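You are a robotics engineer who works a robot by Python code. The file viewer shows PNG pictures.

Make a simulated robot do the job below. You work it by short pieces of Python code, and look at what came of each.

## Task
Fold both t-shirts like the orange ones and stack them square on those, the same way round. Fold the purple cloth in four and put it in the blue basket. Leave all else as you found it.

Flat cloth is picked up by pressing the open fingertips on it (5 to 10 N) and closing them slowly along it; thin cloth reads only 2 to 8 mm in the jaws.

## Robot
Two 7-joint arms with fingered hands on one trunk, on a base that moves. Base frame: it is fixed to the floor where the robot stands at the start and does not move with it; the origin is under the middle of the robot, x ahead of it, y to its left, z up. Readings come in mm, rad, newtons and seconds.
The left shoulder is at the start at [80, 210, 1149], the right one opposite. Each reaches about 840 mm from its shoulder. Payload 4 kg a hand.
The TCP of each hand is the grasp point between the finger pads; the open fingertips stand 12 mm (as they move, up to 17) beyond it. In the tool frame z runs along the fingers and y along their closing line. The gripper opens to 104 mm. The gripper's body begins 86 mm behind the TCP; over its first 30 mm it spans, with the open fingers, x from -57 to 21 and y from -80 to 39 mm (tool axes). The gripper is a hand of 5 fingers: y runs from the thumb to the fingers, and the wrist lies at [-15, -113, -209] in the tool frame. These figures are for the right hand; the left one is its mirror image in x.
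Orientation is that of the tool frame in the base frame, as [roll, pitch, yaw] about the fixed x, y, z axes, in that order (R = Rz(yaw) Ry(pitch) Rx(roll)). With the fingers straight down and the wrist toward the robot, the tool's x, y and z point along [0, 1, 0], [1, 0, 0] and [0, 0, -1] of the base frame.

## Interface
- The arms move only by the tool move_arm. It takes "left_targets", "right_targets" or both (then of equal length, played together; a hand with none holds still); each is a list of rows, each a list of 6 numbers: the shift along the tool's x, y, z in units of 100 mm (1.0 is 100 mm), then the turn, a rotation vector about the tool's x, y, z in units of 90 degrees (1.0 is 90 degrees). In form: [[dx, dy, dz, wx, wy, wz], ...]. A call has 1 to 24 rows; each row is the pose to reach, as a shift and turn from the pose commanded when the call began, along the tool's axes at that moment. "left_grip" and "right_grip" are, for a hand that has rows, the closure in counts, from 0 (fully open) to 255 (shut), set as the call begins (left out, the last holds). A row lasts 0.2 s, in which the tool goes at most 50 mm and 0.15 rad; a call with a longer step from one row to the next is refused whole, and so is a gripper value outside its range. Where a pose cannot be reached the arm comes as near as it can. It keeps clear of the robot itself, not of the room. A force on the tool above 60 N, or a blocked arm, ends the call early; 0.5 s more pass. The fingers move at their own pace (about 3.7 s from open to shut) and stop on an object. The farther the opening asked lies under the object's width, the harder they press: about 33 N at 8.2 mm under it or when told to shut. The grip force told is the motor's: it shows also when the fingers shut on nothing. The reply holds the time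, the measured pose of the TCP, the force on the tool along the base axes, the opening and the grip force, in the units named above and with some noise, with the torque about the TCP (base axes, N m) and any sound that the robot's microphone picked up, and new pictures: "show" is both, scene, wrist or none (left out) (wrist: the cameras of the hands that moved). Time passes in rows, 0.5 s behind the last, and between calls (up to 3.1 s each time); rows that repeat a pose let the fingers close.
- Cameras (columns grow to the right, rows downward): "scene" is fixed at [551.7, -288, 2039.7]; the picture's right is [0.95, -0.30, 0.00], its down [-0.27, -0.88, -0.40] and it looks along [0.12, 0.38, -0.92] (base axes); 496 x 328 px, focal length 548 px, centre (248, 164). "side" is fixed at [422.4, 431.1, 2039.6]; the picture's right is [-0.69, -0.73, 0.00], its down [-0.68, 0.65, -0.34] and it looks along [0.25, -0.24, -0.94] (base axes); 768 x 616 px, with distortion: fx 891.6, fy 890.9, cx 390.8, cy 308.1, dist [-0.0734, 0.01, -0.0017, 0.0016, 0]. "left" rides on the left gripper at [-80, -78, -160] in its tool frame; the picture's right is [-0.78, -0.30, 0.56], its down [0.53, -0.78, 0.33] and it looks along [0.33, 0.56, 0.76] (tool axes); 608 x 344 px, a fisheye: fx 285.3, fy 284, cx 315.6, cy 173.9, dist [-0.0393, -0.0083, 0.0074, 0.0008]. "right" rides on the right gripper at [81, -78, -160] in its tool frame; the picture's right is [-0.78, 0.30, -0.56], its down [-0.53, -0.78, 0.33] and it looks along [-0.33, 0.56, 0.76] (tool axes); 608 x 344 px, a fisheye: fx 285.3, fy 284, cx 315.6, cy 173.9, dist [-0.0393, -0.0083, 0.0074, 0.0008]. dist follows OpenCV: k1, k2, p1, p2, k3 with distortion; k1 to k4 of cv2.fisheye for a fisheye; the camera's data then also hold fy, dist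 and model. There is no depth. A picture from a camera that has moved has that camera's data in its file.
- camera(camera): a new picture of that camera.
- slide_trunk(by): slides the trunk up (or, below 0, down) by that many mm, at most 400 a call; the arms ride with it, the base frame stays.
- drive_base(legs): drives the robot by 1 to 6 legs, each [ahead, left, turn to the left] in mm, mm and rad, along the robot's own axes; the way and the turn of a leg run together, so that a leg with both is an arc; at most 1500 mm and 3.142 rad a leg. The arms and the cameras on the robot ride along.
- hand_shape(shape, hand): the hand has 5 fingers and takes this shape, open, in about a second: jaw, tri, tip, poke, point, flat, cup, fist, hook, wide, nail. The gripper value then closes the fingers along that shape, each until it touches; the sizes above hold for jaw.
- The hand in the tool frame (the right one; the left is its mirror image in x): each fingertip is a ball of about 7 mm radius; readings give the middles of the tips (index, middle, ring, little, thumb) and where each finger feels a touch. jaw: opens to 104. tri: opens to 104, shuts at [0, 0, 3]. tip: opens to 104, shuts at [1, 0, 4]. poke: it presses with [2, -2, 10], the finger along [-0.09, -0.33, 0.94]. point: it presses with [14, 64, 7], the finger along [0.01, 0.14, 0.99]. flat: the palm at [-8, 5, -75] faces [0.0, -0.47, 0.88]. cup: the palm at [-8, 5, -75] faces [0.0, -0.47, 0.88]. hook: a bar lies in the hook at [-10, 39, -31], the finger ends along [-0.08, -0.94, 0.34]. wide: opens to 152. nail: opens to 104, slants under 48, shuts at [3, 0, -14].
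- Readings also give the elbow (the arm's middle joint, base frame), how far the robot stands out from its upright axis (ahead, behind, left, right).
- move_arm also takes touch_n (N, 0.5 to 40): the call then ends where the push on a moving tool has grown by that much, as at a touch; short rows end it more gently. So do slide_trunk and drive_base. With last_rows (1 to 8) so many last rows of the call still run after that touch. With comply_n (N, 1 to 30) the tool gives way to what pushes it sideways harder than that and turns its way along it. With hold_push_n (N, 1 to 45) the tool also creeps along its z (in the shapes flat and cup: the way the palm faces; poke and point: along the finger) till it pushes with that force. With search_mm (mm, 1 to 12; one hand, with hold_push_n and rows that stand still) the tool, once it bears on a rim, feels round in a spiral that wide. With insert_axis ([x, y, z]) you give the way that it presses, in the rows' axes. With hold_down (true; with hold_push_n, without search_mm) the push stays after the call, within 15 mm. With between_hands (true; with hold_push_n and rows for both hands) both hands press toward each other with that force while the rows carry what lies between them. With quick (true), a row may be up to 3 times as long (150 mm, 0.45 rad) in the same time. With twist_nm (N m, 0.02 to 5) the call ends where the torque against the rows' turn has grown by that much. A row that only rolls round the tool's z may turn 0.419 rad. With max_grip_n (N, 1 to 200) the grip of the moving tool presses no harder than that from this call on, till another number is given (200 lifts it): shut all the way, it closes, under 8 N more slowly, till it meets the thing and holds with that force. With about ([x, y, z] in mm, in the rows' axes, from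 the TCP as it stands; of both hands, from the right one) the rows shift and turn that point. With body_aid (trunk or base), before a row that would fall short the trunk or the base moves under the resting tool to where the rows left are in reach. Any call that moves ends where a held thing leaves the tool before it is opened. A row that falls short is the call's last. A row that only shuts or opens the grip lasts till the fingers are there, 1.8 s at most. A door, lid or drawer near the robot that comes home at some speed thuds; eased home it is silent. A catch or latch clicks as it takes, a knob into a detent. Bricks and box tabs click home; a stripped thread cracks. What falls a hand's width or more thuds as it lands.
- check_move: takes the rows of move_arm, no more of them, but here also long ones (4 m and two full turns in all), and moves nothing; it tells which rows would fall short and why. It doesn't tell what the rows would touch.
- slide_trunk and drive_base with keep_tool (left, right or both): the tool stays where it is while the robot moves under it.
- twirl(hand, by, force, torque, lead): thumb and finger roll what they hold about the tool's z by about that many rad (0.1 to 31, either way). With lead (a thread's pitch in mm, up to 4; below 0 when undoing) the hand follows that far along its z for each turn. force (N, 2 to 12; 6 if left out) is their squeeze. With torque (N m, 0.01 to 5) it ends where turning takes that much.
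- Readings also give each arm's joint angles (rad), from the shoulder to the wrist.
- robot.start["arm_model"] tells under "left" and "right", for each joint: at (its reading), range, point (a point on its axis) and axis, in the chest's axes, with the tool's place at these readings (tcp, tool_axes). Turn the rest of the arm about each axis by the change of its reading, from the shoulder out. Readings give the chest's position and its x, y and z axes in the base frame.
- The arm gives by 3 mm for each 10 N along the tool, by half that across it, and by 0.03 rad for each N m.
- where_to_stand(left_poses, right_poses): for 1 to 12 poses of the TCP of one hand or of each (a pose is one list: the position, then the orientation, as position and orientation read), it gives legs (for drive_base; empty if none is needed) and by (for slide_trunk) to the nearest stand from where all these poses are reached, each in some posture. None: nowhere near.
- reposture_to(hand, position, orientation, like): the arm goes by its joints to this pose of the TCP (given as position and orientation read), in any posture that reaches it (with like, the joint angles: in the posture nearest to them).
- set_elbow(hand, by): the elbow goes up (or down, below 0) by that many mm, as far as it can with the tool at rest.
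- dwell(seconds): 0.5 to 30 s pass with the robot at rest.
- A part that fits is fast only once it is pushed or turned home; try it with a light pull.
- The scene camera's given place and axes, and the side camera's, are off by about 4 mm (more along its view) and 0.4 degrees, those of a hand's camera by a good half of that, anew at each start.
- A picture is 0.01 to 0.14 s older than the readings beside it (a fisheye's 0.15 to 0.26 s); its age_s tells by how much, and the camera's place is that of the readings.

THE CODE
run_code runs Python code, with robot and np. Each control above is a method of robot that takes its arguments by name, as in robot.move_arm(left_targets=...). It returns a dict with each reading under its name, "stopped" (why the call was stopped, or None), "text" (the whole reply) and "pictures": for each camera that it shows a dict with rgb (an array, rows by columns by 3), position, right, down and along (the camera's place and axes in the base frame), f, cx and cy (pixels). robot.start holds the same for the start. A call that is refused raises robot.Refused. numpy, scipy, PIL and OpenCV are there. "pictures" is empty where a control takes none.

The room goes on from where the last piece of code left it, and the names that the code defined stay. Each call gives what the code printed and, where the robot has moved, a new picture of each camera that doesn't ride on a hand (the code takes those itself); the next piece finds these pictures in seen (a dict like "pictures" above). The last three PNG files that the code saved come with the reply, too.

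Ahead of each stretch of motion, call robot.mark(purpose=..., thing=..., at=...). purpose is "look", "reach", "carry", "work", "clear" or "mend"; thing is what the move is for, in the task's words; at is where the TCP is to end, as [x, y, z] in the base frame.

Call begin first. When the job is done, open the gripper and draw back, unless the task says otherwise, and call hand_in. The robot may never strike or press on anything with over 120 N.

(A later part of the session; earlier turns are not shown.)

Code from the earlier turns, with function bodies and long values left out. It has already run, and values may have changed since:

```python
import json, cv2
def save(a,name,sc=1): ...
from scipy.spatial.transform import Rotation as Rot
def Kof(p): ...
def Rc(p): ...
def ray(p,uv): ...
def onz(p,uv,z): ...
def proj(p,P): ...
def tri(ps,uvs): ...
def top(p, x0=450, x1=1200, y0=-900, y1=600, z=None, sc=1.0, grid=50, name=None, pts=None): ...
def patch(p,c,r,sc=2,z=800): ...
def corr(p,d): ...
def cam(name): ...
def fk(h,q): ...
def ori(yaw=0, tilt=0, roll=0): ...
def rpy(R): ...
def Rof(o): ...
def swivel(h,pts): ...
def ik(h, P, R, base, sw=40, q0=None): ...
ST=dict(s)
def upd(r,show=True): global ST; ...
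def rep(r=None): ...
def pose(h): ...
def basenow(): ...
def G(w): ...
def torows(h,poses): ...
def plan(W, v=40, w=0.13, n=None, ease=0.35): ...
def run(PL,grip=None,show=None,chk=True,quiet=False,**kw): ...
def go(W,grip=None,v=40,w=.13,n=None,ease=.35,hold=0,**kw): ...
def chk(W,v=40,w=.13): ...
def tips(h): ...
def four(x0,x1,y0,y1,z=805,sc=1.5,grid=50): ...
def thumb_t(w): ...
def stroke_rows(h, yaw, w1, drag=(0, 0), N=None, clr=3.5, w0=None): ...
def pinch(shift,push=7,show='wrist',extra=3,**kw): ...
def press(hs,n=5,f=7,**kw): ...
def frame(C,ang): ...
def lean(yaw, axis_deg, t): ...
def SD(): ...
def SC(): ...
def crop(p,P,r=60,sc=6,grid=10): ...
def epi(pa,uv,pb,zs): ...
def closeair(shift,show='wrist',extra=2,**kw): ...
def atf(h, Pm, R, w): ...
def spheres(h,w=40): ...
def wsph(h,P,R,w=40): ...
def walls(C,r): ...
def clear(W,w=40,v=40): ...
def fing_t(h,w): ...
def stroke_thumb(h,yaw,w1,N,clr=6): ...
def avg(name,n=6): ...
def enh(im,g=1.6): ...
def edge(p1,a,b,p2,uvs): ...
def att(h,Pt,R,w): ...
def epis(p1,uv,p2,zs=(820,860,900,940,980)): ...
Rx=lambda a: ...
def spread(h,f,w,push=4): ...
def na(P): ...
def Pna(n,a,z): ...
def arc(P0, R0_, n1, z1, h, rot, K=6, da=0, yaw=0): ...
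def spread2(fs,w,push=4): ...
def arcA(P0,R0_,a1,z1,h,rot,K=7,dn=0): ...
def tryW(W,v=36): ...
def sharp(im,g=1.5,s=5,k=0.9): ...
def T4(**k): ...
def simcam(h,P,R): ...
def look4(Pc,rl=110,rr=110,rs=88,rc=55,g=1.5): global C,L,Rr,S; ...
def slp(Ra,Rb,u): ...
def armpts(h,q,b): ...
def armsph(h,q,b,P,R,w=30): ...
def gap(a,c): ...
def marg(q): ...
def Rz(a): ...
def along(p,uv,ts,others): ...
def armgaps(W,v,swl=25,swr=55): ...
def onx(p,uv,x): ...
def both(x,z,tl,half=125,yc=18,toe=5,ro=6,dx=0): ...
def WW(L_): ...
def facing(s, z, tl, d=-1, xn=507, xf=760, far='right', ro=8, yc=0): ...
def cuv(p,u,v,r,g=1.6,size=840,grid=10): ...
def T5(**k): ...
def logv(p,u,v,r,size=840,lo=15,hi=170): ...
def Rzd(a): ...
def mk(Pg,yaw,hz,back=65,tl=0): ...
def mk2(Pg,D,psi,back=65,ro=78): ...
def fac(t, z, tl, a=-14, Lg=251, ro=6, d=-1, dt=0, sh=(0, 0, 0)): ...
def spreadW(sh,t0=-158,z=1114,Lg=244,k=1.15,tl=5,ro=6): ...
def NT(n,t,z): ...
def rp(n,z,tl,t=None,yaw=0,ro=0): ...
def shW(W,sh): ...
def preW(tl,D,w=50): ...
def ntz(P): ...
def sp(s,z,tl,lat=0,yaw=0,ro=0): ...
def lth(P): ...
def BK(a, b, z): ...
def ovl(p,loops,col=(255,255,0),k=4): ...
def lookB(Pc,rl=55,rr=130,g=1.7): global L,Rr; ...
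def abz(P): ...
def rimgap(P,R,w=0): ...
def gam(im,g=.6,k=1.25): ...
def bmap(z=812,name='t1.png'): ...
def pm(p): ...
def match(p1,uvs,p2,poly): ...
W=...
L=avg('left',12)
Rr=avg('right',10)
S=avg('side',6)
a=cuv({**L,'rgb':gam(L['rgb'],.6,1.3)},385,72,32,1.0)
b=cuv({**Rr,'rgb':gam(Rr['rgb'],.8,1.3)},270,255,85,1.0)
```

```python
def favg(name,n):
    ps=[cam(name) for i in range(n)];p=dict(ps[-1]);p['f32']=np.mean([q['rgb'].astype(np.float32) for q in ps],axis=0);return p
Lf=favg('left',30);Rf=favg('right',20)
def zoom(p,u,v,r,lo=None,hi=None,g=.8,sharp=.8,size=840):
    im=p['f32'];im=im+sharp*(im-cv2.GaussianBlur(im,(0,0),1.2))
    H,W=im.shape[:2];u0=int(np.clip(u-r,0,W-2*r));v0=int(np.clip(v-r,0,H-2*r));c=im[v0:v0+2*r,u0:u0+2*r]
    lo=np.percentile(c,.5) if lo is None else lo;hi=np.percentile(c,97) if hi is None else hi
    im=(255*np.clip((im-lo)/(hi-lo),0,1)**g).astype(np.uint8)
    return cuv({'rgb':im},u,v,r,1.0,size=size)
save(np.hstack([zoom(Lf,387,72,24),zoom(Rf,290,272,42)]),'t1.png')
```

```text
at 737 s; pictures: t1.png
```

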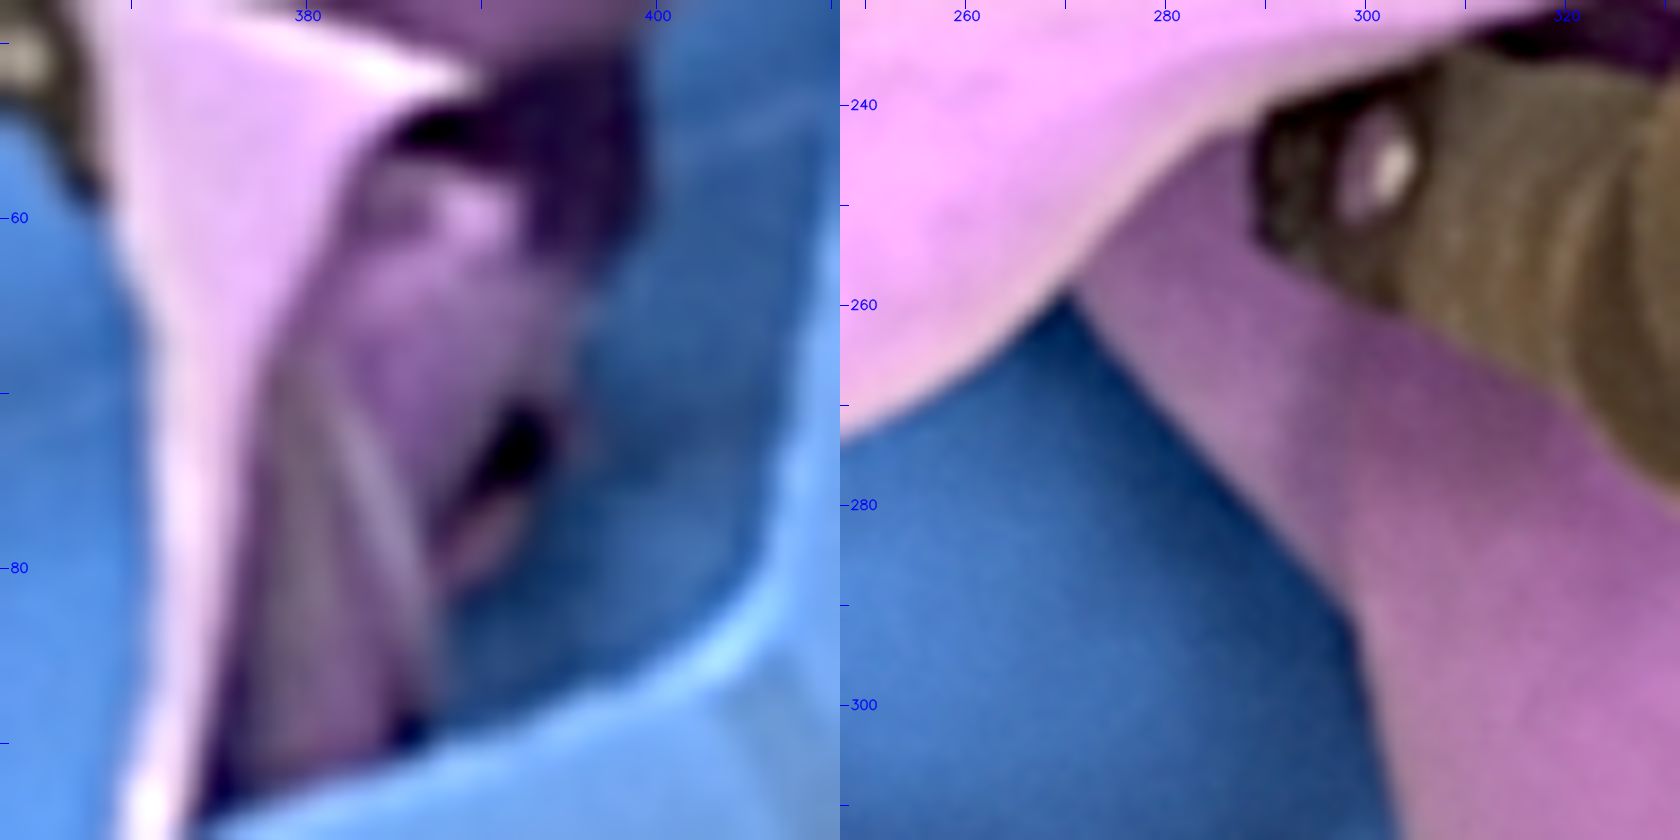

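```python
import time, scipy.sparse as sps
class Cl:
    def __init__(s,c=30,mu=.6,groove=3,pitch=0,N=15,Lx=146,jc=7,ic=2,shear=.3,skew=0):
        s.N=N;d=Lx/(N-1);s.d=d;s.mu=mu
        I,J=np.meshgrid(np.arange(N),np.arange(N),indexing='ij');idx=I*N+J;s.idx=idx
        # i: from fold (0) to loose edge; j: from left to right
        s.rest=np.c_[-(J.ravel()-jc)*d,np.zeros(N*N),(I.ravel()-ic)*d+3]
        w=np.ones(N);w[[0,-1]]=.5;s.m=(np.outer(w,w)*d*d).ravel()[:,None]
        E=[];K=[];k=1.5e8
        for a,b,kk in((idx[:-1],idx[1:],k),(idx[:,:-1],idx[:,1:],k),(idx[:-1,:-1],idx[1:,1:],k*shear),(idx[:-1,1:],idx[1:,:-1],k*shear)):
            E+=list(zip(a.ravel(),b.ravel()));K+=[kk]*a.size
        E=np.array(E);s.K=np.array(K);n=len(E)
        s.D=sps.csr_matrix((np.r_[np.ones(n),-np.ones(n)],(np.r_[np.arange(n),np.arange(n)],np.r_[E[:,1],E[:,0]])),shape=(n,N*N));s.DT=s.D.T.tocsr()
        s.l0=np.linalg.norm(s.D@s.rest,axis=1)
        D2=sps.diags([1,-2,1],[0,1,2],shape=(N-2,N));D1=sps.diags([-1,1],[0,1],shape=(N-1,N));Wd=sps.diags(np.sqrt(w))
        A=sps.kron(D2,Wd);B=sps.kron(Wd,D2);Cc=sps.kron(D1,D1)
        s.Q=(9810*c**3/d**2*(A.T@A+B.T@B+2*Cc.T@Cc)).tocsr()
        s.fix=np.array([idx[ic,jc-1],idx[ic,jc],idx[ic,jc+1],idx[ic-1,jc]])
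        lat=np.sqrt(d*d-groove**2);p=np.radians(pitch)
        s.loc=np.array([[lat,-groove+skew,3],[0,0,3],[-lat,-groove-skew,3],[0,d*np.sin(p),3-d*np.cos(p)]])
    def init(s,P,R):
        x=s.rest.copy();th=x[:,0]/70;x=np.c_[70*np.sin(th),-70*(1-np.cos(th)),x[:,2]];s.x=P+x@R.T;s.v=np.zeros_like(s.x);s.P,s.R=np.array(P,float),R
    def move(s,P,R,T,damp=8,floor=806,dt=2.5e-4,box=True):
        n=int(T/dt);f0=s.P+s.loc@s.R.T;f1=P+s.loc@R.T;x,v=s.x,s.v;im=dt/s.m
        for i in range(n):
            e=s.D@x;l=np.sqrt((e*e).sum(1));F=-(s.DT@(e*(s.K*(l-s.l0)/l)[:,None]))-s.Q@(x+2e-4*v)
            v+=F*im;v[:,2]-=9810*dt;v*=1-damp*dt
            c=np.nonzero(x[:,2]+v[:,2]*dt<floor)[0]
            if len(c):
                dn=(floor-x[c,2])/dt-v[c,2];v[c,2]+=dn;vt=np.hypot(v[c,0],v[c,1])+1e-9;v[c,:2]*=np.maximum(0,1-s.mu*dn/vt)[:,None]
            x+=v*dt
            if box:
                for ax,lo,hi in((0,8,222),(1,-238,-8)):
                    c=np.nonzero(((x[:,ax]<lo)&(x[:,ax]>lo-1)|(x[:,ax]>hi)&(x[:,ax]<hi+1))&(x[:,2]<860))[0]
                    if len(c): x[c,ax]=np.clip(x[c,ax],lo,hi);v[c,ax]=0
            if s.fix is not None: x[s.fix]=f0+(f1-f0)*(i+1)/n;v[s.fix]=(f1-f0)/T
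        s.P,s.R=np.array(P,float),R
    def keys(s): N=s.N;return s.x[[s.idx[-1,0],s.idx[-1,N//2],s.idx[-1,-1],s.idx[0,0],s.idx[0,-1]]]
t0=time.time()
for c in(18,24,30):
    m=Cl(c=c,groove=4,pitch=10,skew=1);P=np.array([0,0,1000.]);m.init(P,ori(0,42,0));m.move(P,ori(0,42,0),.7,damp=15,box=False);a=(m.keys()-P).round(0).astype(int).tolist()
    m.move(P,ori(0,4,0),.3,damp=15,box=False);m.move(P,ori(0,4,0),.5,damp=15,box=False);print(c,a,(m.keys()-P).round(0).astype(int).tolist())
print(time.time()-t0)
print('seen 42: (11..36,37,-120) - (-10,-21,-132) (-53,36,-28) (-56,-20,-45); 4: (-26..-7,62,-110) - (-54,-45,-121) (-60,45,5) (-72,-30,-8)')
```

```text
18 [[8, 33, -143], [59, 2, -116], [9, -31, -144], [-64, 15, -17], [-65, -15, -20]] [[-13, 40, -140], [34, -3, -123], [-21, -37, -141], [-61, -11, -17], [-57, 24, -17]]
24 [[9, 50, -139], [54, 2, -118], [11, -48, -140], [-59, 38, -10], [-62, -33, -15]] [[-8, 66, -132], [14, -2, -128], [-23, -64, -132], [-34, 65, 12], [-48, -55, 12]]
30 [[12, 65, -133], [45, 2, -122], [16, -62, -135], [-44, 59, 1], [-51, -53, -6]] [[0, 72, -130], [2, -1, -129], [-12, -72, -129], [-11, 72, 16], [-19, -71, 17]]
1.0891101360321045
seen 42: (11..36,37,-120) - (-10,-21,-132) (-53,36,-28) (-56,-20,-45); 4: (-26..-7,62,-110) - (-54,-45,-121) (-60,45,5) (-72,-30,-8)
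at 737 s; pictures: none, as the robot has not moved
```

```python
OBS={42:(-6,[[17,36,-122],[-10,-21,-132],[-53,36,-28],[-56,-20,-45]]),4:(-5,[[-21,63,-112],[-54,-45,-121],[-60,45,5],[-72,-30,-8]]),13:(2,[[-21,53,-115],[-36,-43,-126],[-65,35,2],[-65,-34,-17]])}
def mk(p,mu=.6):
    m=Cl(c=p[0],groove=p[1],pitch=p[2],skew=p[3],ic=3,Lx=144,mu=mu)
    Rr_=Rot.from_euler('y',p[4],degrees=True).as_matrix();m.loc=m.loc@Rr_.T;return m
def cost(p,show=False):
    m=mk(p);P=np.array([0,0,1000.]);e=0
    for k,t in enumerate((42,4,13)):
        R=ori(OBS[t][0],t,0)
        if k==0:m.init(P,R)
        m.move(P,R,.15,damp=18,box=False);m.move(P,R,.45,damp=18,box=False)
        d=(m.keys()-P)[[0,2,3,4]];e+=((d-np.array(OBS[t][1]))**2).sum()
        if show:print(t,d.round(0).astype(int).tolist(),(m.keys()-P)[1].round(0))
    return np.sqrt(e/12)
rng=np.random.default_rng(0);best=np.array([23,6,0,1,0.]);bc=cost(best);t0=time.time();sg=np.array([2,1.5,10,1,4.])
while time.time()-t0<40:
    p=best+sg*rng.normal(size=5)*rng.choice([1,.4]);p[1]=np.clip(p[1],0,9);c=cost(p)
    if c<bc:best,bc=p,c
print(best.round(1),bc);cost(best,True)
```

```text
[22.4  6.5  1.5  0.8  1.2] 20.052320310511583
42 [[20, 38, -130], [15, -41, -131], [-65, 32, -15], [-71, -13, -20]] [  62.   -5. -100.]
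4 [[-17, 54, -124], [-32, -47, -124], [-63, 37, 11], [-69, -25, 13]] [  20.   -2. -114.]
13 [[-15, 50, -126], [-16, -47, -128], [-69, 28, 5], [-69, -28, 5]] [  30.    1. -113.]
at 737 s; pictures: none, as the robot has not moved
```

```python
def mk(p,mu=.6):
    m=Cl(c=p[0],groove=p[1],pitch=p[2],skew=p[3],ic=3,Lx=144,mu=mu);N=m.N;d=m.d
    m.loc=m.loc@Rot.from_euler('yz',[p[4],p[5]],degrees=True).as_matrix().T
    w=np.ones(N);w[[0,-1]]=.5
    f=lambda i,j:(1+p[6]*(1-2*j/(N-1)))*(1+p[7]*np.exp(-i/1.5))
    D2=sps.diags([1,-2,1],[0,1,2],shape=(N-2,N));D1=sps.diags([-1,1],[0,1],shape=(N-1,N));Wd=sps.diags(np.sqrt(w));ar=np.arange(N)
    Q=0
    for A,ii,jj,k in((sps.kron(D2,Wd),ar[1:-1],ar,1),(sps.kron(Wd,D2),ar,ar[1:-1],1),(sps.kron(D1,D1),ar[1:]-.5,ar[1:]-.5,2*p[8])):
        I,J=np.meshgrid(ii,jj,indexing='ij');Q=Q+k*A.T@sps.diags(f(I,J).ravel())@A
    m.Q=(9810*p[0]**3/d**2*Q).tocsr();return m
best=np.r_[best,0,.3,1,1];bc=cost(best);t0=time.time();sg=np.array([1.5,1,10,1,4.,5,.2,1,.3]);n=0
while time.time()-t0<100:
    p=best+sg*rng.normal(size=9)*rng.choice([1,.4])*(rng.random(9)<.6);p[1]=np.clip(p[1],0,9);p[6]=np.clip(p[6],0,.85);p[7]=np.clip(p[7],0,6);p[8]=np.clip(p[8],.2,3);c=cost(p);n+=1
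    if c<bc:best,bc=p,c
print(n,best.round(1),bc);cost(best,True)
```

```text
231 [20.5  7.3  3.5  1.5  0.8  6.1  0.   0.6  1.3] 19.094421638538098
42 [[19, 33, -131], [12, -34, -134], [-64, 35, -14], [-73, -6, -21]] [  62.   -6. -100.]
4 [[-16, 52, -125], [-41, -39, -124], [-59, 42, 12], [-68, -27, 17]] [  18.   -4. -115.]
13 [[-14, 47, -127], [-26, -40, -128], [-67, 30, 5], [-69, -30, 9]] [  29.   -1. -113.]
at 737 s; pictures: none, as the robot has not moved
```

```python
import copy
from PIL import Image,ImageDraw
def wp(a,b,z,yaw,t,ro=0): return (np.array([a,-b,z],float),ori(yaw+3.7,t,ro))
def draw(m,lab=''):
    im=Image.new('RGB',(330,500),'white');d=ImageDraw.Draw(im);x=m.x;N=m.N;s=1.3
    d.rectangle([5*s,(230-225)*s,241*s,(230-5)*s],outline='blue')
    qs=[(m.idx[i,j],m.idx[i+1,j],m.idx[i+1,j+1],m.idx[i,j+1]) for i in range(N-1) for j in range(N-1)]
    for q in sorted(qs,key=lambda q:x[list(q),2].mean()):
        X=x[list(q)];n=np.cross(X[2]-X[0],X[3]-X[1]);n/=np.linalg.norm(n)
        d.polygon([(-p[1]*s,(230-p[0])*s) for p in X],fill=(200,150,220) if n[2]<0 else (255,160,60),outline='gray')
    for j,col in((0,'green'),(N//2,'black'),(N-1,'red')):
        d.line([(p[0]*s,490-(p[2]-800)*s) for p in x[m.idx[:,j]]],fill=col,width=2)
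    d.text((3,305),lab,fill='black');return np.array(im)
def sim(path,p=None,mu=.6,v=60,marks=(),rel=True):
    m=mk(best if p is None else p,mu);P,R=wp(*path[0]);m.init(P+[0,0,40],R);m.move(P+[0,0,40],R,.5,damp=18,box=False);m.move(P,R,.3,damp=15);out=[]
    for k,w in enumerate(path[1:]):
        P,R=wp(*w);m.move(P,R,max(.08,np.linalg.norm(P-m.P)/v),damp=6)
        if k+1 in marks: m.move(P,R,.2);out.append(copy.deepcopy(m))
    if rel: m.fix=None;m.move(P,R,.7,damp=12);out.append(m)
    return out
A1=[(202,118,945,-2,13),(200,126,926,-1,16),(178,116,916,-2,18),(150,113,908,-3,20),(120,113,888,-4,22),(92,113,864,-4,20),(73,113,842,-4,16),(67,113,827,-4,13)]
A2=[(209,117,945,1,20),(206,119,927,1,19),(180,118,923,-1,13),(150,116,924,-2,8),(125,115,922,-3,7),(103,114,913,-4,8),(82,114,899,-4,10)]
rows=[]
for mu in(.3,.6,1.):
    o=sim(A1,mu=mu,marks=(4,7))+sim(A2,mu=mu,marks=(6,),rel=False)
    rows.append(np.hstack([draw(m,f'mu {mu}') for m in o]))
save(np.vstack(rows),'t1.png')
```

```text
at 737 s; pictures: t1.png
```

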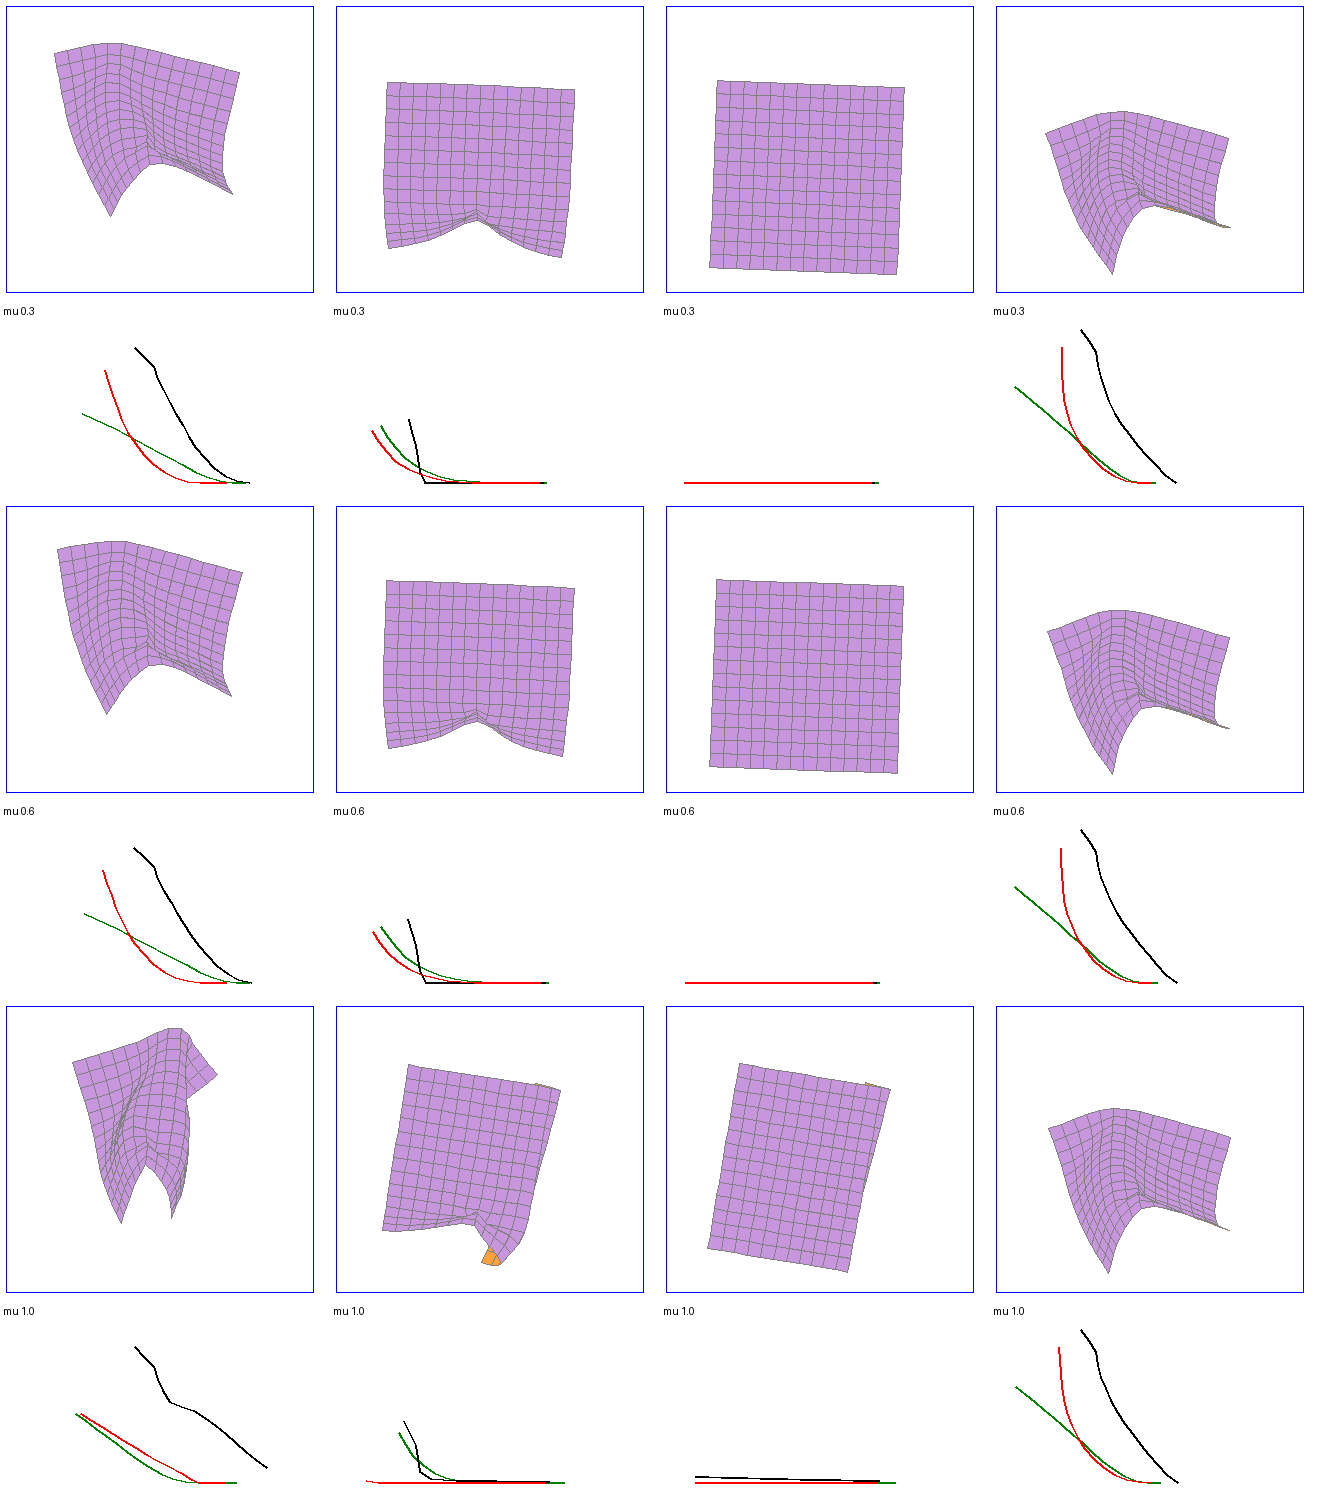

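```python
def var(**k):
    p=best.copy()
    for i,v in k.items():p[int(i[1:])]+=v
    return p
ENS=[(best,.5),(best,1.1),(var(p0=-2),.8),(var(p5=8),.9),(var(p0=-2,p5=8),1.1)]
def score(m):
    x=m.x;N=m.N;cs=x[[m.idx[0,0],m.idx[0,-1],m.idx[-1,-1],m.idx[-1,0]]]
    e=[144-np.linalg.norm((cs[i]-cs[(i+1)%4])[:2]) for i in range(4)]+[203.6-np.linalg.norm((cs[i]-cs[i+2])[:2]) for i in range(2)]
    return round(max(max(e),x[:,2].max()-806))
END=[(120,110,888,-4,16),(92,110,864,-4,16),(73,110,842,-4,15),(67,110,827,-4,13)]
CAND={'A1':A1,
'left':[(205,160,945,-2,13),(205,158,927,-2,13),(190,125,920,-3,12),(160,108,912,-4,12)]+END,
'left2':[(205,165,945,2,13),(205,163,926,2,13),(198,130,922,0,12),(180,110,917,-2,10),(150,106,908,-4,12)]+END,
'left3':[(205,165,945,2,13),(205,163,923,2,13),(190,130,916,0,12),(165,112,908,-2,10),(140,108,898,-4,12)]+END,
'roll':[(205,160,950,-2,13,10),(205,158,930,-2,13,10),(190,125,922,-3,12,8),(160,108,912,-4,12,3)]+END,
'hi':[(205,160,945,-2,13),(205,158,930,-2,13),(190,125,926,-3,12),(160,108,918,-4,12)]+END,
'str':[(205,115,945,-2,13),(205,115,928,-2,13),(180,112,923,-3,10),(150,110,912,-4,12)]+END}
t0=time.time();RES={}
for k,pth in CAND.items():
    RES[k]=[sim(pth,p,mu)[0] for p,mu in ENS];print(k,[score(m) for m in RES[k]],[int(m.x[:,0].min()) for m in RES[k]])
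print(time.time()-t0)
```

```text
A1 [0, 41, 0, 0, 0] [19, 15, 18, 16, 11]
left [82, 62, 82, 62, 82] [20, 22, 21, 19, 22]
left2 [82, 62, 103, 82, 82] [20, 21, 20, 22, 22]
left3 [6, 6, 82, 62, 82] [8, 8, 21, 17, 22]
roll [0, 0, 82, 62, 82] [18, 13, 20, 18, 21]
hi [82, 62, 82, 62, 82] [19, 23, 20, 19, 21]
str [0, 0, 41, 0, 41] [19, 21, 20, 17, 23]
62.918309450149536
at 737 s; pictures: none, as the robot has not moved
```

```python
o=sim(CAND['left'],best,.5,marks=(1,2,3,4));o2=sim(CAND['str'],*ENS[2],marks=(1,2,3,4));o3=sim(A1,*ENS[2],marks=(1,2,3,4))
save(np.vstack([np.hstack([draw(m) for m in oo]) for oo in(o,o2,o3)]),'t1.png')
```

```text
at 737 s; pictures: t1.png
```

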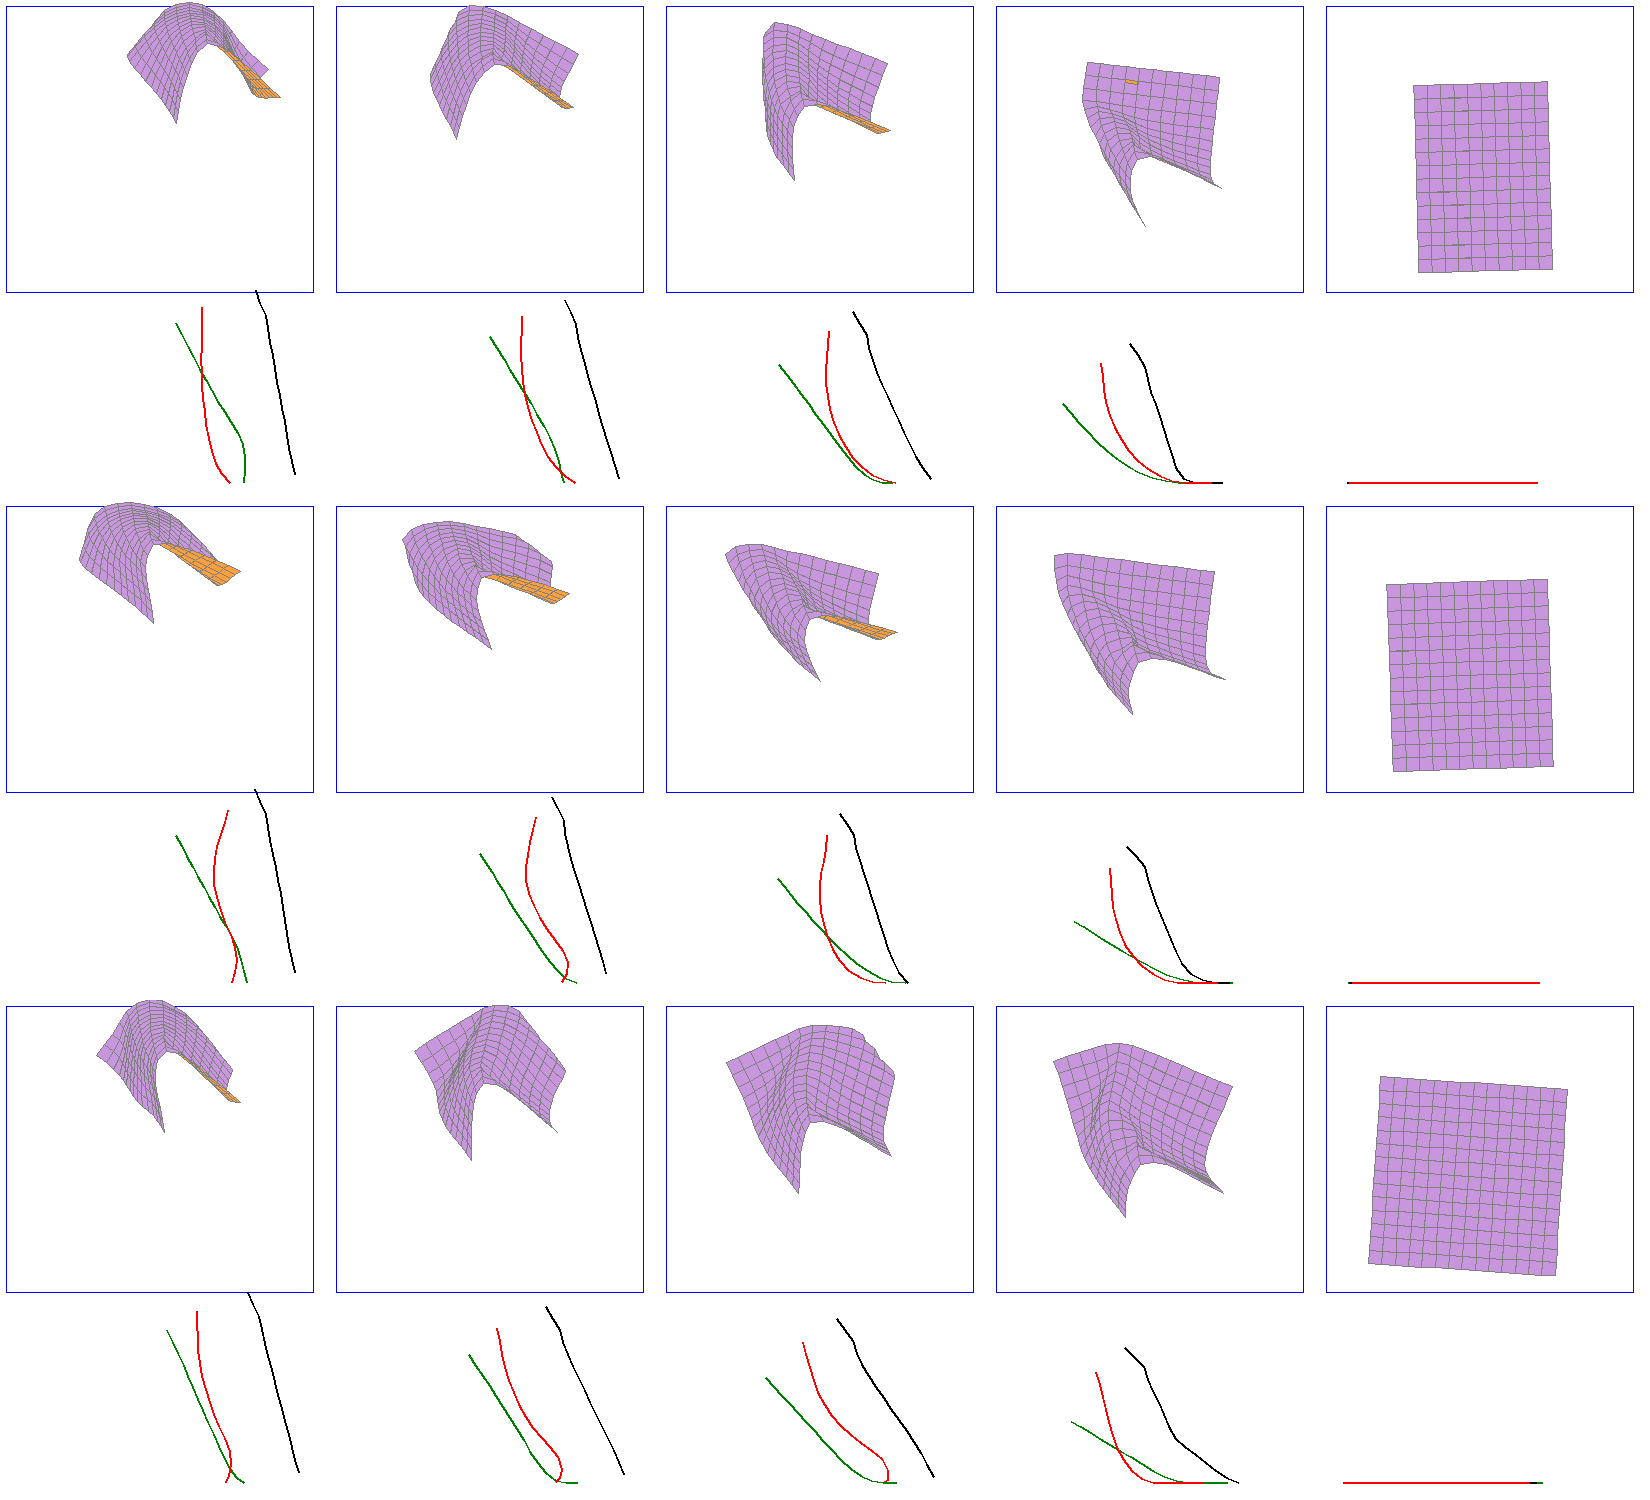

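```python
JC=6
def mk(p,mu=.6):
    m=Cl(c=p[0],groove=p[1],pitch=p[2],skew=p[3],ic=3,jc=JC,Lx=144,mu=mu);N=m.N;d=m.d
    m.loc=m.loc@Rot.from_euler('yz',[p[4],p[5]],degrees=True).as_matrix().T
    w=np.ones(N);w[[0,-1]]=.5
    f=lambda i,j:(1+p[6]*(1-2*j/(N-1)))*(1+p[7]*np.exp(-i/1.5))
    D2=sps.diags([1,-2,1],[0,1,2],shape=(N-2,N));D1=sps.diags([-1,1],[0,1],shape=(N-1,N));Wd=sps.diags(np.sqrt(w));ar=np.arange(N)
    Q=0
    for A,ii,jj,k in((sps.kron(D2,Wd),ar[1:-1],ar,1),(sps.kron(Wd,D2),ar,ar[1:-1],1),(sps.kron(D1,D1),ar[1:]-.5,ar[1:]-.5,2*p[8])):
        I,J=np.meshgrid(ii,jj,indexing='ij');Q=Q+k*A.T@sps.diags(f(I,J).ravel())@A
    m.Q=(9810*p[0]**3/d**2*Q).tocsr();return m
best7=best.copy();best=np.array([22,6.5,10,0,0,0,0,.6,1.3]);bc=cost(best);t0=time.time();n=0
while time.time()-t0<110:
    p=best+sg*rng.normal(size=9)*rng.choice([1,.4])*(rng.random(9)<.6);p[1]=np.clip(p[1],0,9);p[6]=np.clip(p[6],-.3,.85);p[7]=np.clip(p[7],0,6);p[8]=np.clip(p[8],.2,3);c=cost(p);n+=1
    if c<bc:best,bc=p,c
print(n,best.round(1),bc);cost(best,True);print(OBS)
```

```text
275 [21.8  9.  -8.1  0.7  3.9 -5.5  0.1  1.9  1.8] 18.686540254478153
42 [[29, 36, -124], [14, -31, -140], [-59, 30, -13], [-79, -16, -32]] [ 64. -11. -99.]
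4 [[-19, 50, -120], [-40, -40, -130], [-48, 44, 20], [-79, -35, 8]] [  18.   -6. -115.]
13 [[-16, 43, -123], [-24, -41, -135], [-59, 32, 13], [-76, -41, -1]] [  30.   -4. -113.]
{42: (-6, [[17, 36, -122], [-10, -21, -132], [-53, 36, -28], [-56, -20, -45]]), 4: (-5, [[-21, 63, -112], [-54, -45, -121], [-60, 45, 5], [-72, -30, -8]]), 13: (2, [[-21, 53, -115], [-36, -43, -126], [-65, 35, 2], [-65, -34, -17]])}
at 737 s; pictures: none, as the robot has not moved
```

```python
best6=best.copy()
def v2(b,**k):
    p=b.copy()
    for i,v in k.items():p[int(i[1:])]+=v
    return p
ENS=[(6,best6,.5),(6,best6,1.0),(6,v2(best6,p0=-2),.8),(7,best7,1.0),(7,v2(best7,p0=-2),.7),(6,v2(best6,p0=-1.5,p5=8),1.1)]
def ev(pth,marks=()):
    global JC
    o=[]
    for jc,p,mu in ENS:
        JC=jc;o.append(sim(pth,p,mu,v=80,marks=marks))
    return o
def E(b): return [(120,b,888,-4,20),(92,b,864,-4,20),(73,b,842,-4,16),(67,b,827,-4,13)]
CAND={'A1':A1,'A2+':A2+[(70,114,870,-4,12),(65,114,827,-4,12)],
'back':[(208,115,945,-2,14),(200,115,926,-2,14),(178,115,917,-2,16),(150,115,908,-3,18)]+E(115),
'l20':[(208,132,945,-2,14),(202,130,929,-2,14),(180,116,919,-2,16),(150,112,908,-3,18)]+E(112),
'wig':[(208,118,945,-2,14),(202,135,922,-2,16),(180,112,914,-2,18),(150,112,905,-3,20)]+E(112),
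'wig2':[(208,140,945,-2,14),(204,135,930,-2,14),(190,112,922,-2,16),(168,128,912,-2,18),(145,118,903,-3,20)]+E(115),
'fast':[(208,115,945,-2,14),(200,115,922,-2,16),(180,115,905,-2,20),(150,115,890,-3,24),(120,115,875,-4,24),(92,115,855,-4,20),(67,115,827,-4,13)],
'tilt':[(208,115,945,-2,14),(202,115,928,-2,14),(178,115,918,-2,24),(150,115,906,-3,32),(120,115,888,-4,34),(92,115,864,-4,26),(73,115,842,-4,16),(67,115,827,-4,13)],
'low':[(205,115,945,-2,4),(198,115,926,-2,4),(178,115,917,-2,6),(150,115,908,-3,12)]+E(115)}
t0=time.time()
for k,pth in CAND.items():
    o=ev(pth);print(k,[score(m[-1]) for m in o],[int(m[-1].x[:,0].min()) for m in o])
print(time.time()-t0)
```

```text
A1 [0, 0, 0, 0, 41, 0] [15, 15, 18, 18, 20, 18]
A2+ [32, 32, 82, 29, 48, 25] [8, 8, 8, 8, 8, 8]
back [0, 0, 0, 0, 0, 0] [14, 12, 11, 20, 19, 16]
l20 [0, 0, 0, 41, 62, 62] [17, 16, 15, 23, 20, 17]
wig [0, 0, 41, 0, 41, 0] [16, 14, 19, 15, 22, 17]
wig2 [0, 0, 0, 41, 62, 0] [16, 18, 16, 22, 20, 15]
fast [0, 0, 96, 0, 0, 0] [15, 8, 26, 22, 18, 16]
tilt [0, 0, 109, 0, 0, 0] [14, 13, 18, 20, 18, 18]
low [0, 0, 82, 0, 0, 9] [13, 12, 15, 22, 20, 8]
70.87775659561157
at 737 s; pictures: none, as the robot has not moved
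```

```python
ENS=[(6,v2(best6,p5=18),.6),(6,v2(best6,p5=18),1.1),(6,v2(best6,p0=-2,p5=18),.8),(6,v2(best6,p0=-3,p5=12,p6=.4),.9),(7,v2(best7,p5=12,p6=.5),1.0),(7,v2(best7,p0=-2,p5=10,p6=.4),.7)]
for jc,p,mu in ENS:
    JC=jc;m=mk(p);P=np.array([0,0,1000.]);m.init(P,ori(2,13,0));m.move(P,ori(2,13,0),.6,damp=18,box=False);print((m.keys()-P).round(0).astype(int).tolist())
def side(m):
    x=m.x;N=m.N;I=m.idx
    return (int(72-np.linalg.norm((x[I[-1,0]]-x[I[-1,7]])[:2])+.5),int(72-np.linalg.norm((x[I[-1,-1]]-x[I[-1,7]])[:2])+.5))
CAND={'A1':A1,'back':CAND['back'],'l20':CAND['l20'],
'l10':[(208,124,945,-2,14),(201,123,927,-2,14),(178,116,917,-2,16),(150,114,908,-3,18)]+E(114),
'yaw':[(208,115,945,10,14),(200,115,926,10,14),(178,115,917,8,16),(150,115,908,3,18)]+E(115),
'rollR':[(208,140,952,-2,14,14),(205,136,934,-2,14,14),(192,112,928,-2,14,12),(175,112,916,-2,16,4),(150,116,906,-3,18)]+E(116),
'fast':CAND['fast'],'tilt':CAND['tilt']}
t0=time.time()
for k,pth in CAND.items():
    o=ev(pth);print(k,[(score(m[-1]),side(m[-1])) for m in o])
print(time.time()-t0)
```

```text
[[-6, 50, -122], [29, -5, -113], [-29, -34, -136], [-52, 40, 14], [-79, -38, -1]]
[[-6, 50, -122], [29, -5, -113], [-29, -34, -136], [-52, 40, 14], [-79, -38, -1]]
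[[-10, 44, -124], [30, -4, -113], [-29, -30, -137], [-58, 32, 11], [-76, -44, -2]]
[[-14, 40, -125], [31, -4, -112], [-27, -31, -136], [-61, 26, 10], [-66, -57, -3]]
[[-6, 52, -126], [30, -2, -113], [-27, -37, -129], [-66, 31, 2], [-49, -59, 9]]
[[-6, 46, -128], [32, -2, -112], [-27, -35, -130], [-71, 9, -6], [-37, -66, 6]]
A1 [(0, (0, 0)), (111, (0, 42)), (82, (62, 0)), (128, (0, 36)), (0, (0, 0)), (0, (0, 0))]
back [(0, (0, 0)), (82, (0, 62)), (0, (0, 0)), (41, (41, 0)), (0, (0, 0)), (0, (0, 0))]
l20 [(0, (0, 0)), (0, (0, 0)), (62, (62, 0)), (0, (0, 0)), (0, (0, 0)), (0, (0, 0))]
l10 [(0, (0, 0)), (41, (40, 1)), (82, (62, 0)), (0, (0, 0)), (0, (0, 0)), (0, (0, 0))]
yaw [(0, (0, 0)), (0, (0, 0)), (0, (0, 0)), (82, (62, 0)), (0, (0, 0)), (41, (41, 0))]
rollR [(0, (0, 0)), (0, (0, 0)), (0, (0, 0)), (0, (0, 0)), (0, (0, 0)), (0, (0, 0))]
fast [(0, (0, 0)), (127, (1, 61)), (0, (0, 0)), (128, (0, 61)), (103, (0, 41)), (103, (0, 41))]
tilt [(0, (0, 0)), (0, (0, 0)), (0, (0, 0)), (124, (0, 20)), (0, (0, 0)), (0, (0, 0))]
64.38754606246948
at 737 s; pictures: none, as the robot has not moved
```

```python
ENS=[(6,best6,.5),(6,best6,1.0),(6,v2(best6,p0=-2),.8),(7,best7,1.0),(7,v2(best7,p0=-2),.7),(6,v2(best6,p0=-1.5,p5=8),1.1),(6,v2(best6,p5=18),1.1),(6,v2(best6,p0=-3,p5=12,p6=.4),.9)]
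def RP(ro=12,dz=0,db=24,b=104,yaw=-2,t=14,dr=6):
    return [(206,b+db+2,952+dz,yaw,t,ro),(203,b+db,934+dz,yaw,t,ro),(191,b,928+dz,yaw,t,ro*.85),(175,b,916+dz,-2,16,ro*.3),(150,b+dr,906+dz,-3,18)]+E(b+dr+2)
t0=time.time()
for k in [dict(),dict(dz=-5),dict(dz=5),dict(ro=7),dict(dr=12),dict(t=18)]:
    o=ev(RP(**k));print(k,[(score(m[-1]),side(m[-1])) for m in o])
print(time.time()-t0)
for t in(14,18):
    W={'right':[(BK(100,114,945),ori(-4,12,0))]+[(BK(*w[:3]),ori(*w[3:])) for w in RP(t=t)]};tryW(W,25)
```

```text
{} [(0, (0, 0)), (0, (0, 0)), (0, (0, 0)), (0, (0, 0)), (0, (0, 0)), (0, (0, 0)), (0, (0, 0)), (0, (0, 0))]
{'dz': -5} [(0, (0, 0)), (0, (0, 0)), (0, (0, 0)), (0, (0, 0)), (0, (0, 0)), (0, (0, 0)), (0, (0, 0)), (0, (0, 0))]
{'dz': 5} [(0, (0, 0)), (0, (0, 0)), (0, (0, 0)), (0, (0, 0)), (0, (0, 0)), (41, (41, 0)), (0, (0, 0)), (0, (0, 0))]
{'ro': 7} [(0, (0, 0)), (0, (0, 0)), (0, (0, 0)), (0, (0, 0)), (41, (41, 0)), (0, (0, 0)), (0, (0, 0)), (62, (62, 0))]
{'dr': 12} [(0, (0, 0)), (0, (0, 0)), (0, (0, 0)), (0, (0, 0)), (0, (0, 0)), (0, (0, 0)), (0, (0, 0)), (0, (0, 0))]
{'t': 18} [(0, (0, 0)), (0, (0, 0)), (0, (0, 0)), (0, (0, 0)), (41, (41, 0)), (0, (0, 0)), (0, (0, 0)), (0, (0, 0))]
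68.41938924789429
19 every row is in reach
19 every row is in reach
at 737 s; pictures: scene, side
```

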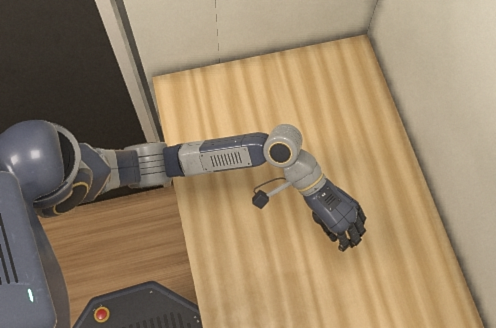

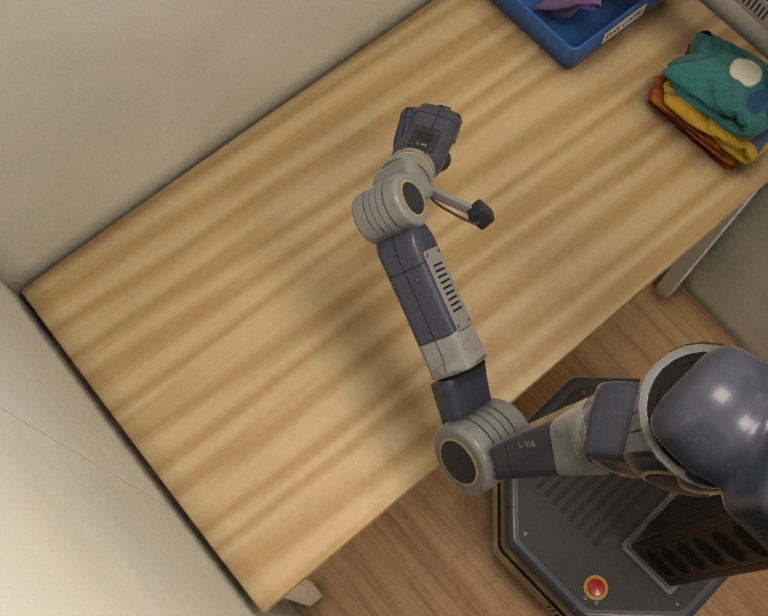

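```python
PTH=RP(dz=-2,dr=9)
W={'right':[(BK(92,114,940),ori(-4,11,2)),(BK(150,122,962),ori(-3,13,7)),(BK(*PTH[0][:3])+[0,0,4],ori(*PTH[0][3:]))]}
print([np.round(walls(*wsph('right',P,R,0))).tolist() for P,R in W['right']])
q=np.array(ST['right_joint angles']);print(swivel('right',fk('right',q)[2]))
for P,R in W['right']:
    qq,e,el,s=ik('right',P,R,basenow(),55,q);print(round(e),qq.round(2),el.round())
assert min(walls(*wsph('right',*W['right'][-1],0)))>20
robot.mark(purpose='mend',thing='purple cloth',at=W['right'][-1][0].round().tolist())
r=go(W,v=20,w=.07,ease=.5)
lookB(BK(175,125,880))
```

```text
[[140.0, 922.0, 93.0], [83.0, 947.0, 64.0], [26.0, 972.0, 35.0]]
45.848353517797705
0 [ 0.95  1.05 -1.17  1.13  0.87 -0.83  0.13] [ 477. -533. 1082.]
0 [ 0.78  1.18 -1.06  0.77  1.17 -0.75 -0.15] [ 526. -518. 1114.]
5 [ 0.47  1.35 -0.97  0.06  1.7  -0.71 -0.74] [ 595. -462. 1163.]
t 740.0 stopped None base [269.1, -101.2, -0.008] chest [277.6, -101.2, 1238.3]
  l [826.2, -61.9, 959.2] F [-0.6, 1.8, 1.6] w 12.2 g 0.3 el [493.0, 201.0, 988.0] q [0.51, 0.63, -0.75, 1.48, 1.17, -1.17, -0.8]
  r [1040.9, -521.9, 954.1] F [-0.9, 0.2, -0.4] w 0.0 g 16.0 el [602.0, -457.0, 1156.0] q [0.48, 1.35, -0.64, 0.08, 1.37, -0.75, -0.74]
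   {"right joints allow a turn about the tool's z of": [0.0, 0.0], 'stops so far': 1}
at 741 s; pictures: scene, side, t1.png
```

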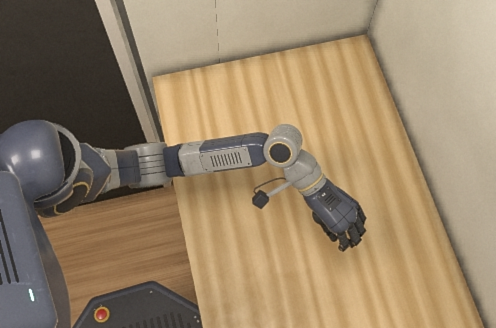

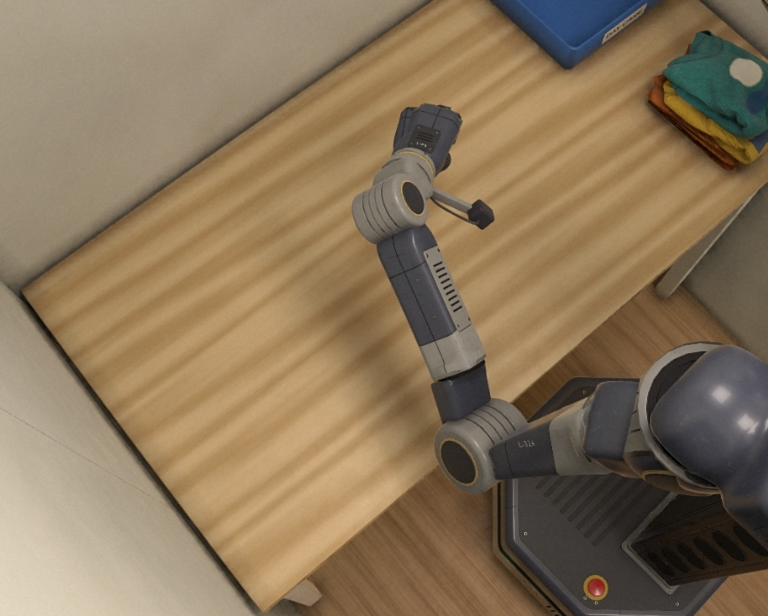

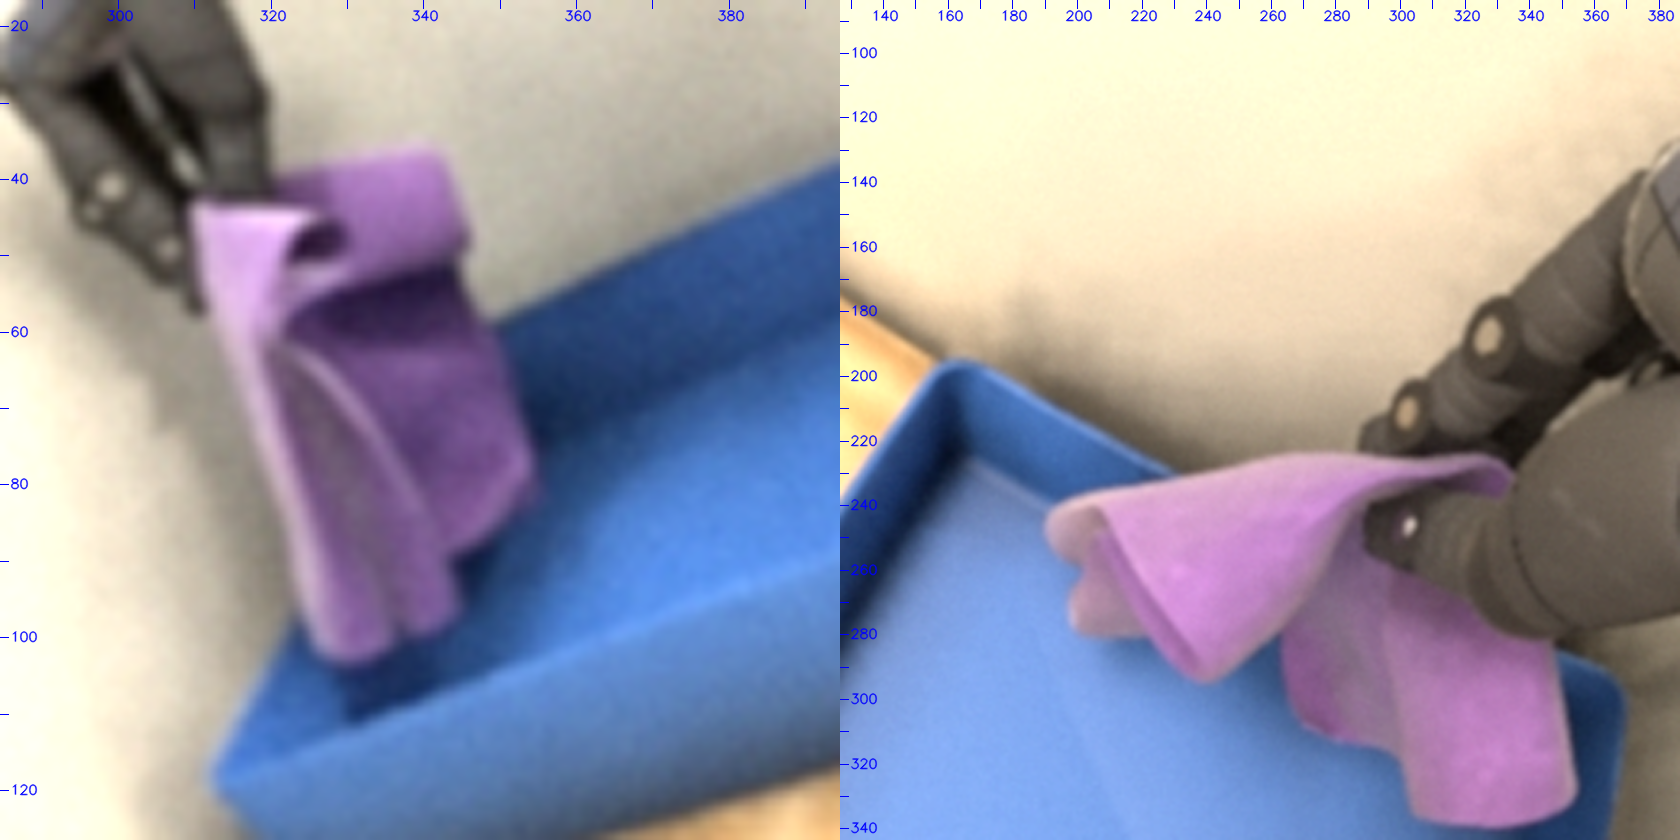

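```python
print(abz(pose('right')[0]))
for k in [dict(L=(344.5,97),R=(198,276)),dict(L=(327,102),R=(190,246)),dict(L=(355,81),R=(281,313)),dict(L=(353.5,77),R=(277,308)),dict(L=(345,89.5),R=(264,290))]:
    X,e=tri([L,Rr],[k['L'],k['R']]);print(k,abz(X),np.round(e,1))
for jc,p,mu in ENS[:5]:
    JC=jc;m=mk(p);P,R=wp(206,130,954,-2,14,12);m.init(P,R);m.move(P,R,.6,damp=18,box=False);print((m.keys()*[1,-1,1]).round(0).astype(int).tolist()[:3])
W={'right':[(BK(*w[:3]),ori(*w[3:])) for w in PTH[1:6]]};tryW(W,11);print(PTH)
```

```text
[[208. 131. 954.]]
{'L': (344.5, 97), 'R': (198, 276)} [[174.  74. 845.]] [1.3 1.3]
{'L': (327, 102), 'R': (190, 246)} [[197.  53. 860.]] [4.4 4.4]
{'L': (355, 81), 'R': (281, 313)} [[183. 163. 830.]] [0.3 0.3]
{'L': (353.5, 77), 'R': (277, 308)} [[178. 155. 845.]] [3.1 3.1]
{'L': (345, 89.5), 'R': (264, 290)} [[201. 137. 832.]] [2.7 2.7]
[[180, 85, 833], [238, 114, 843], [200, 164, 815]]
[[180, 85, 833], [238, 114, 843], [200, 164, 815]]
[[181, 92, 831], [239, 114, 843], [198, 160, 815]]
[[185, 81, 829], [239, 111, 844], [199, 162, 821]]
[[188, 85, 827], [241, 111, 845], [197, 159, 820]]
13 every row is in reach
[(206, 130, 950, -2, 14, 12), (203, 128, 932, -2, 14, 12), (191, 104, 926, -2, 14, 10.2), (175, 104, 914, -2, 16, 3.5999999999999996), (150, 113, 904, -3, 18), (120, 115, 888, -4, 20), (92, 115, 864, -4, 20), (73, 115, 842, -4, 16), (67, 115, 827, -4, 13)]
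at 741 s; pictures: scene, side
```

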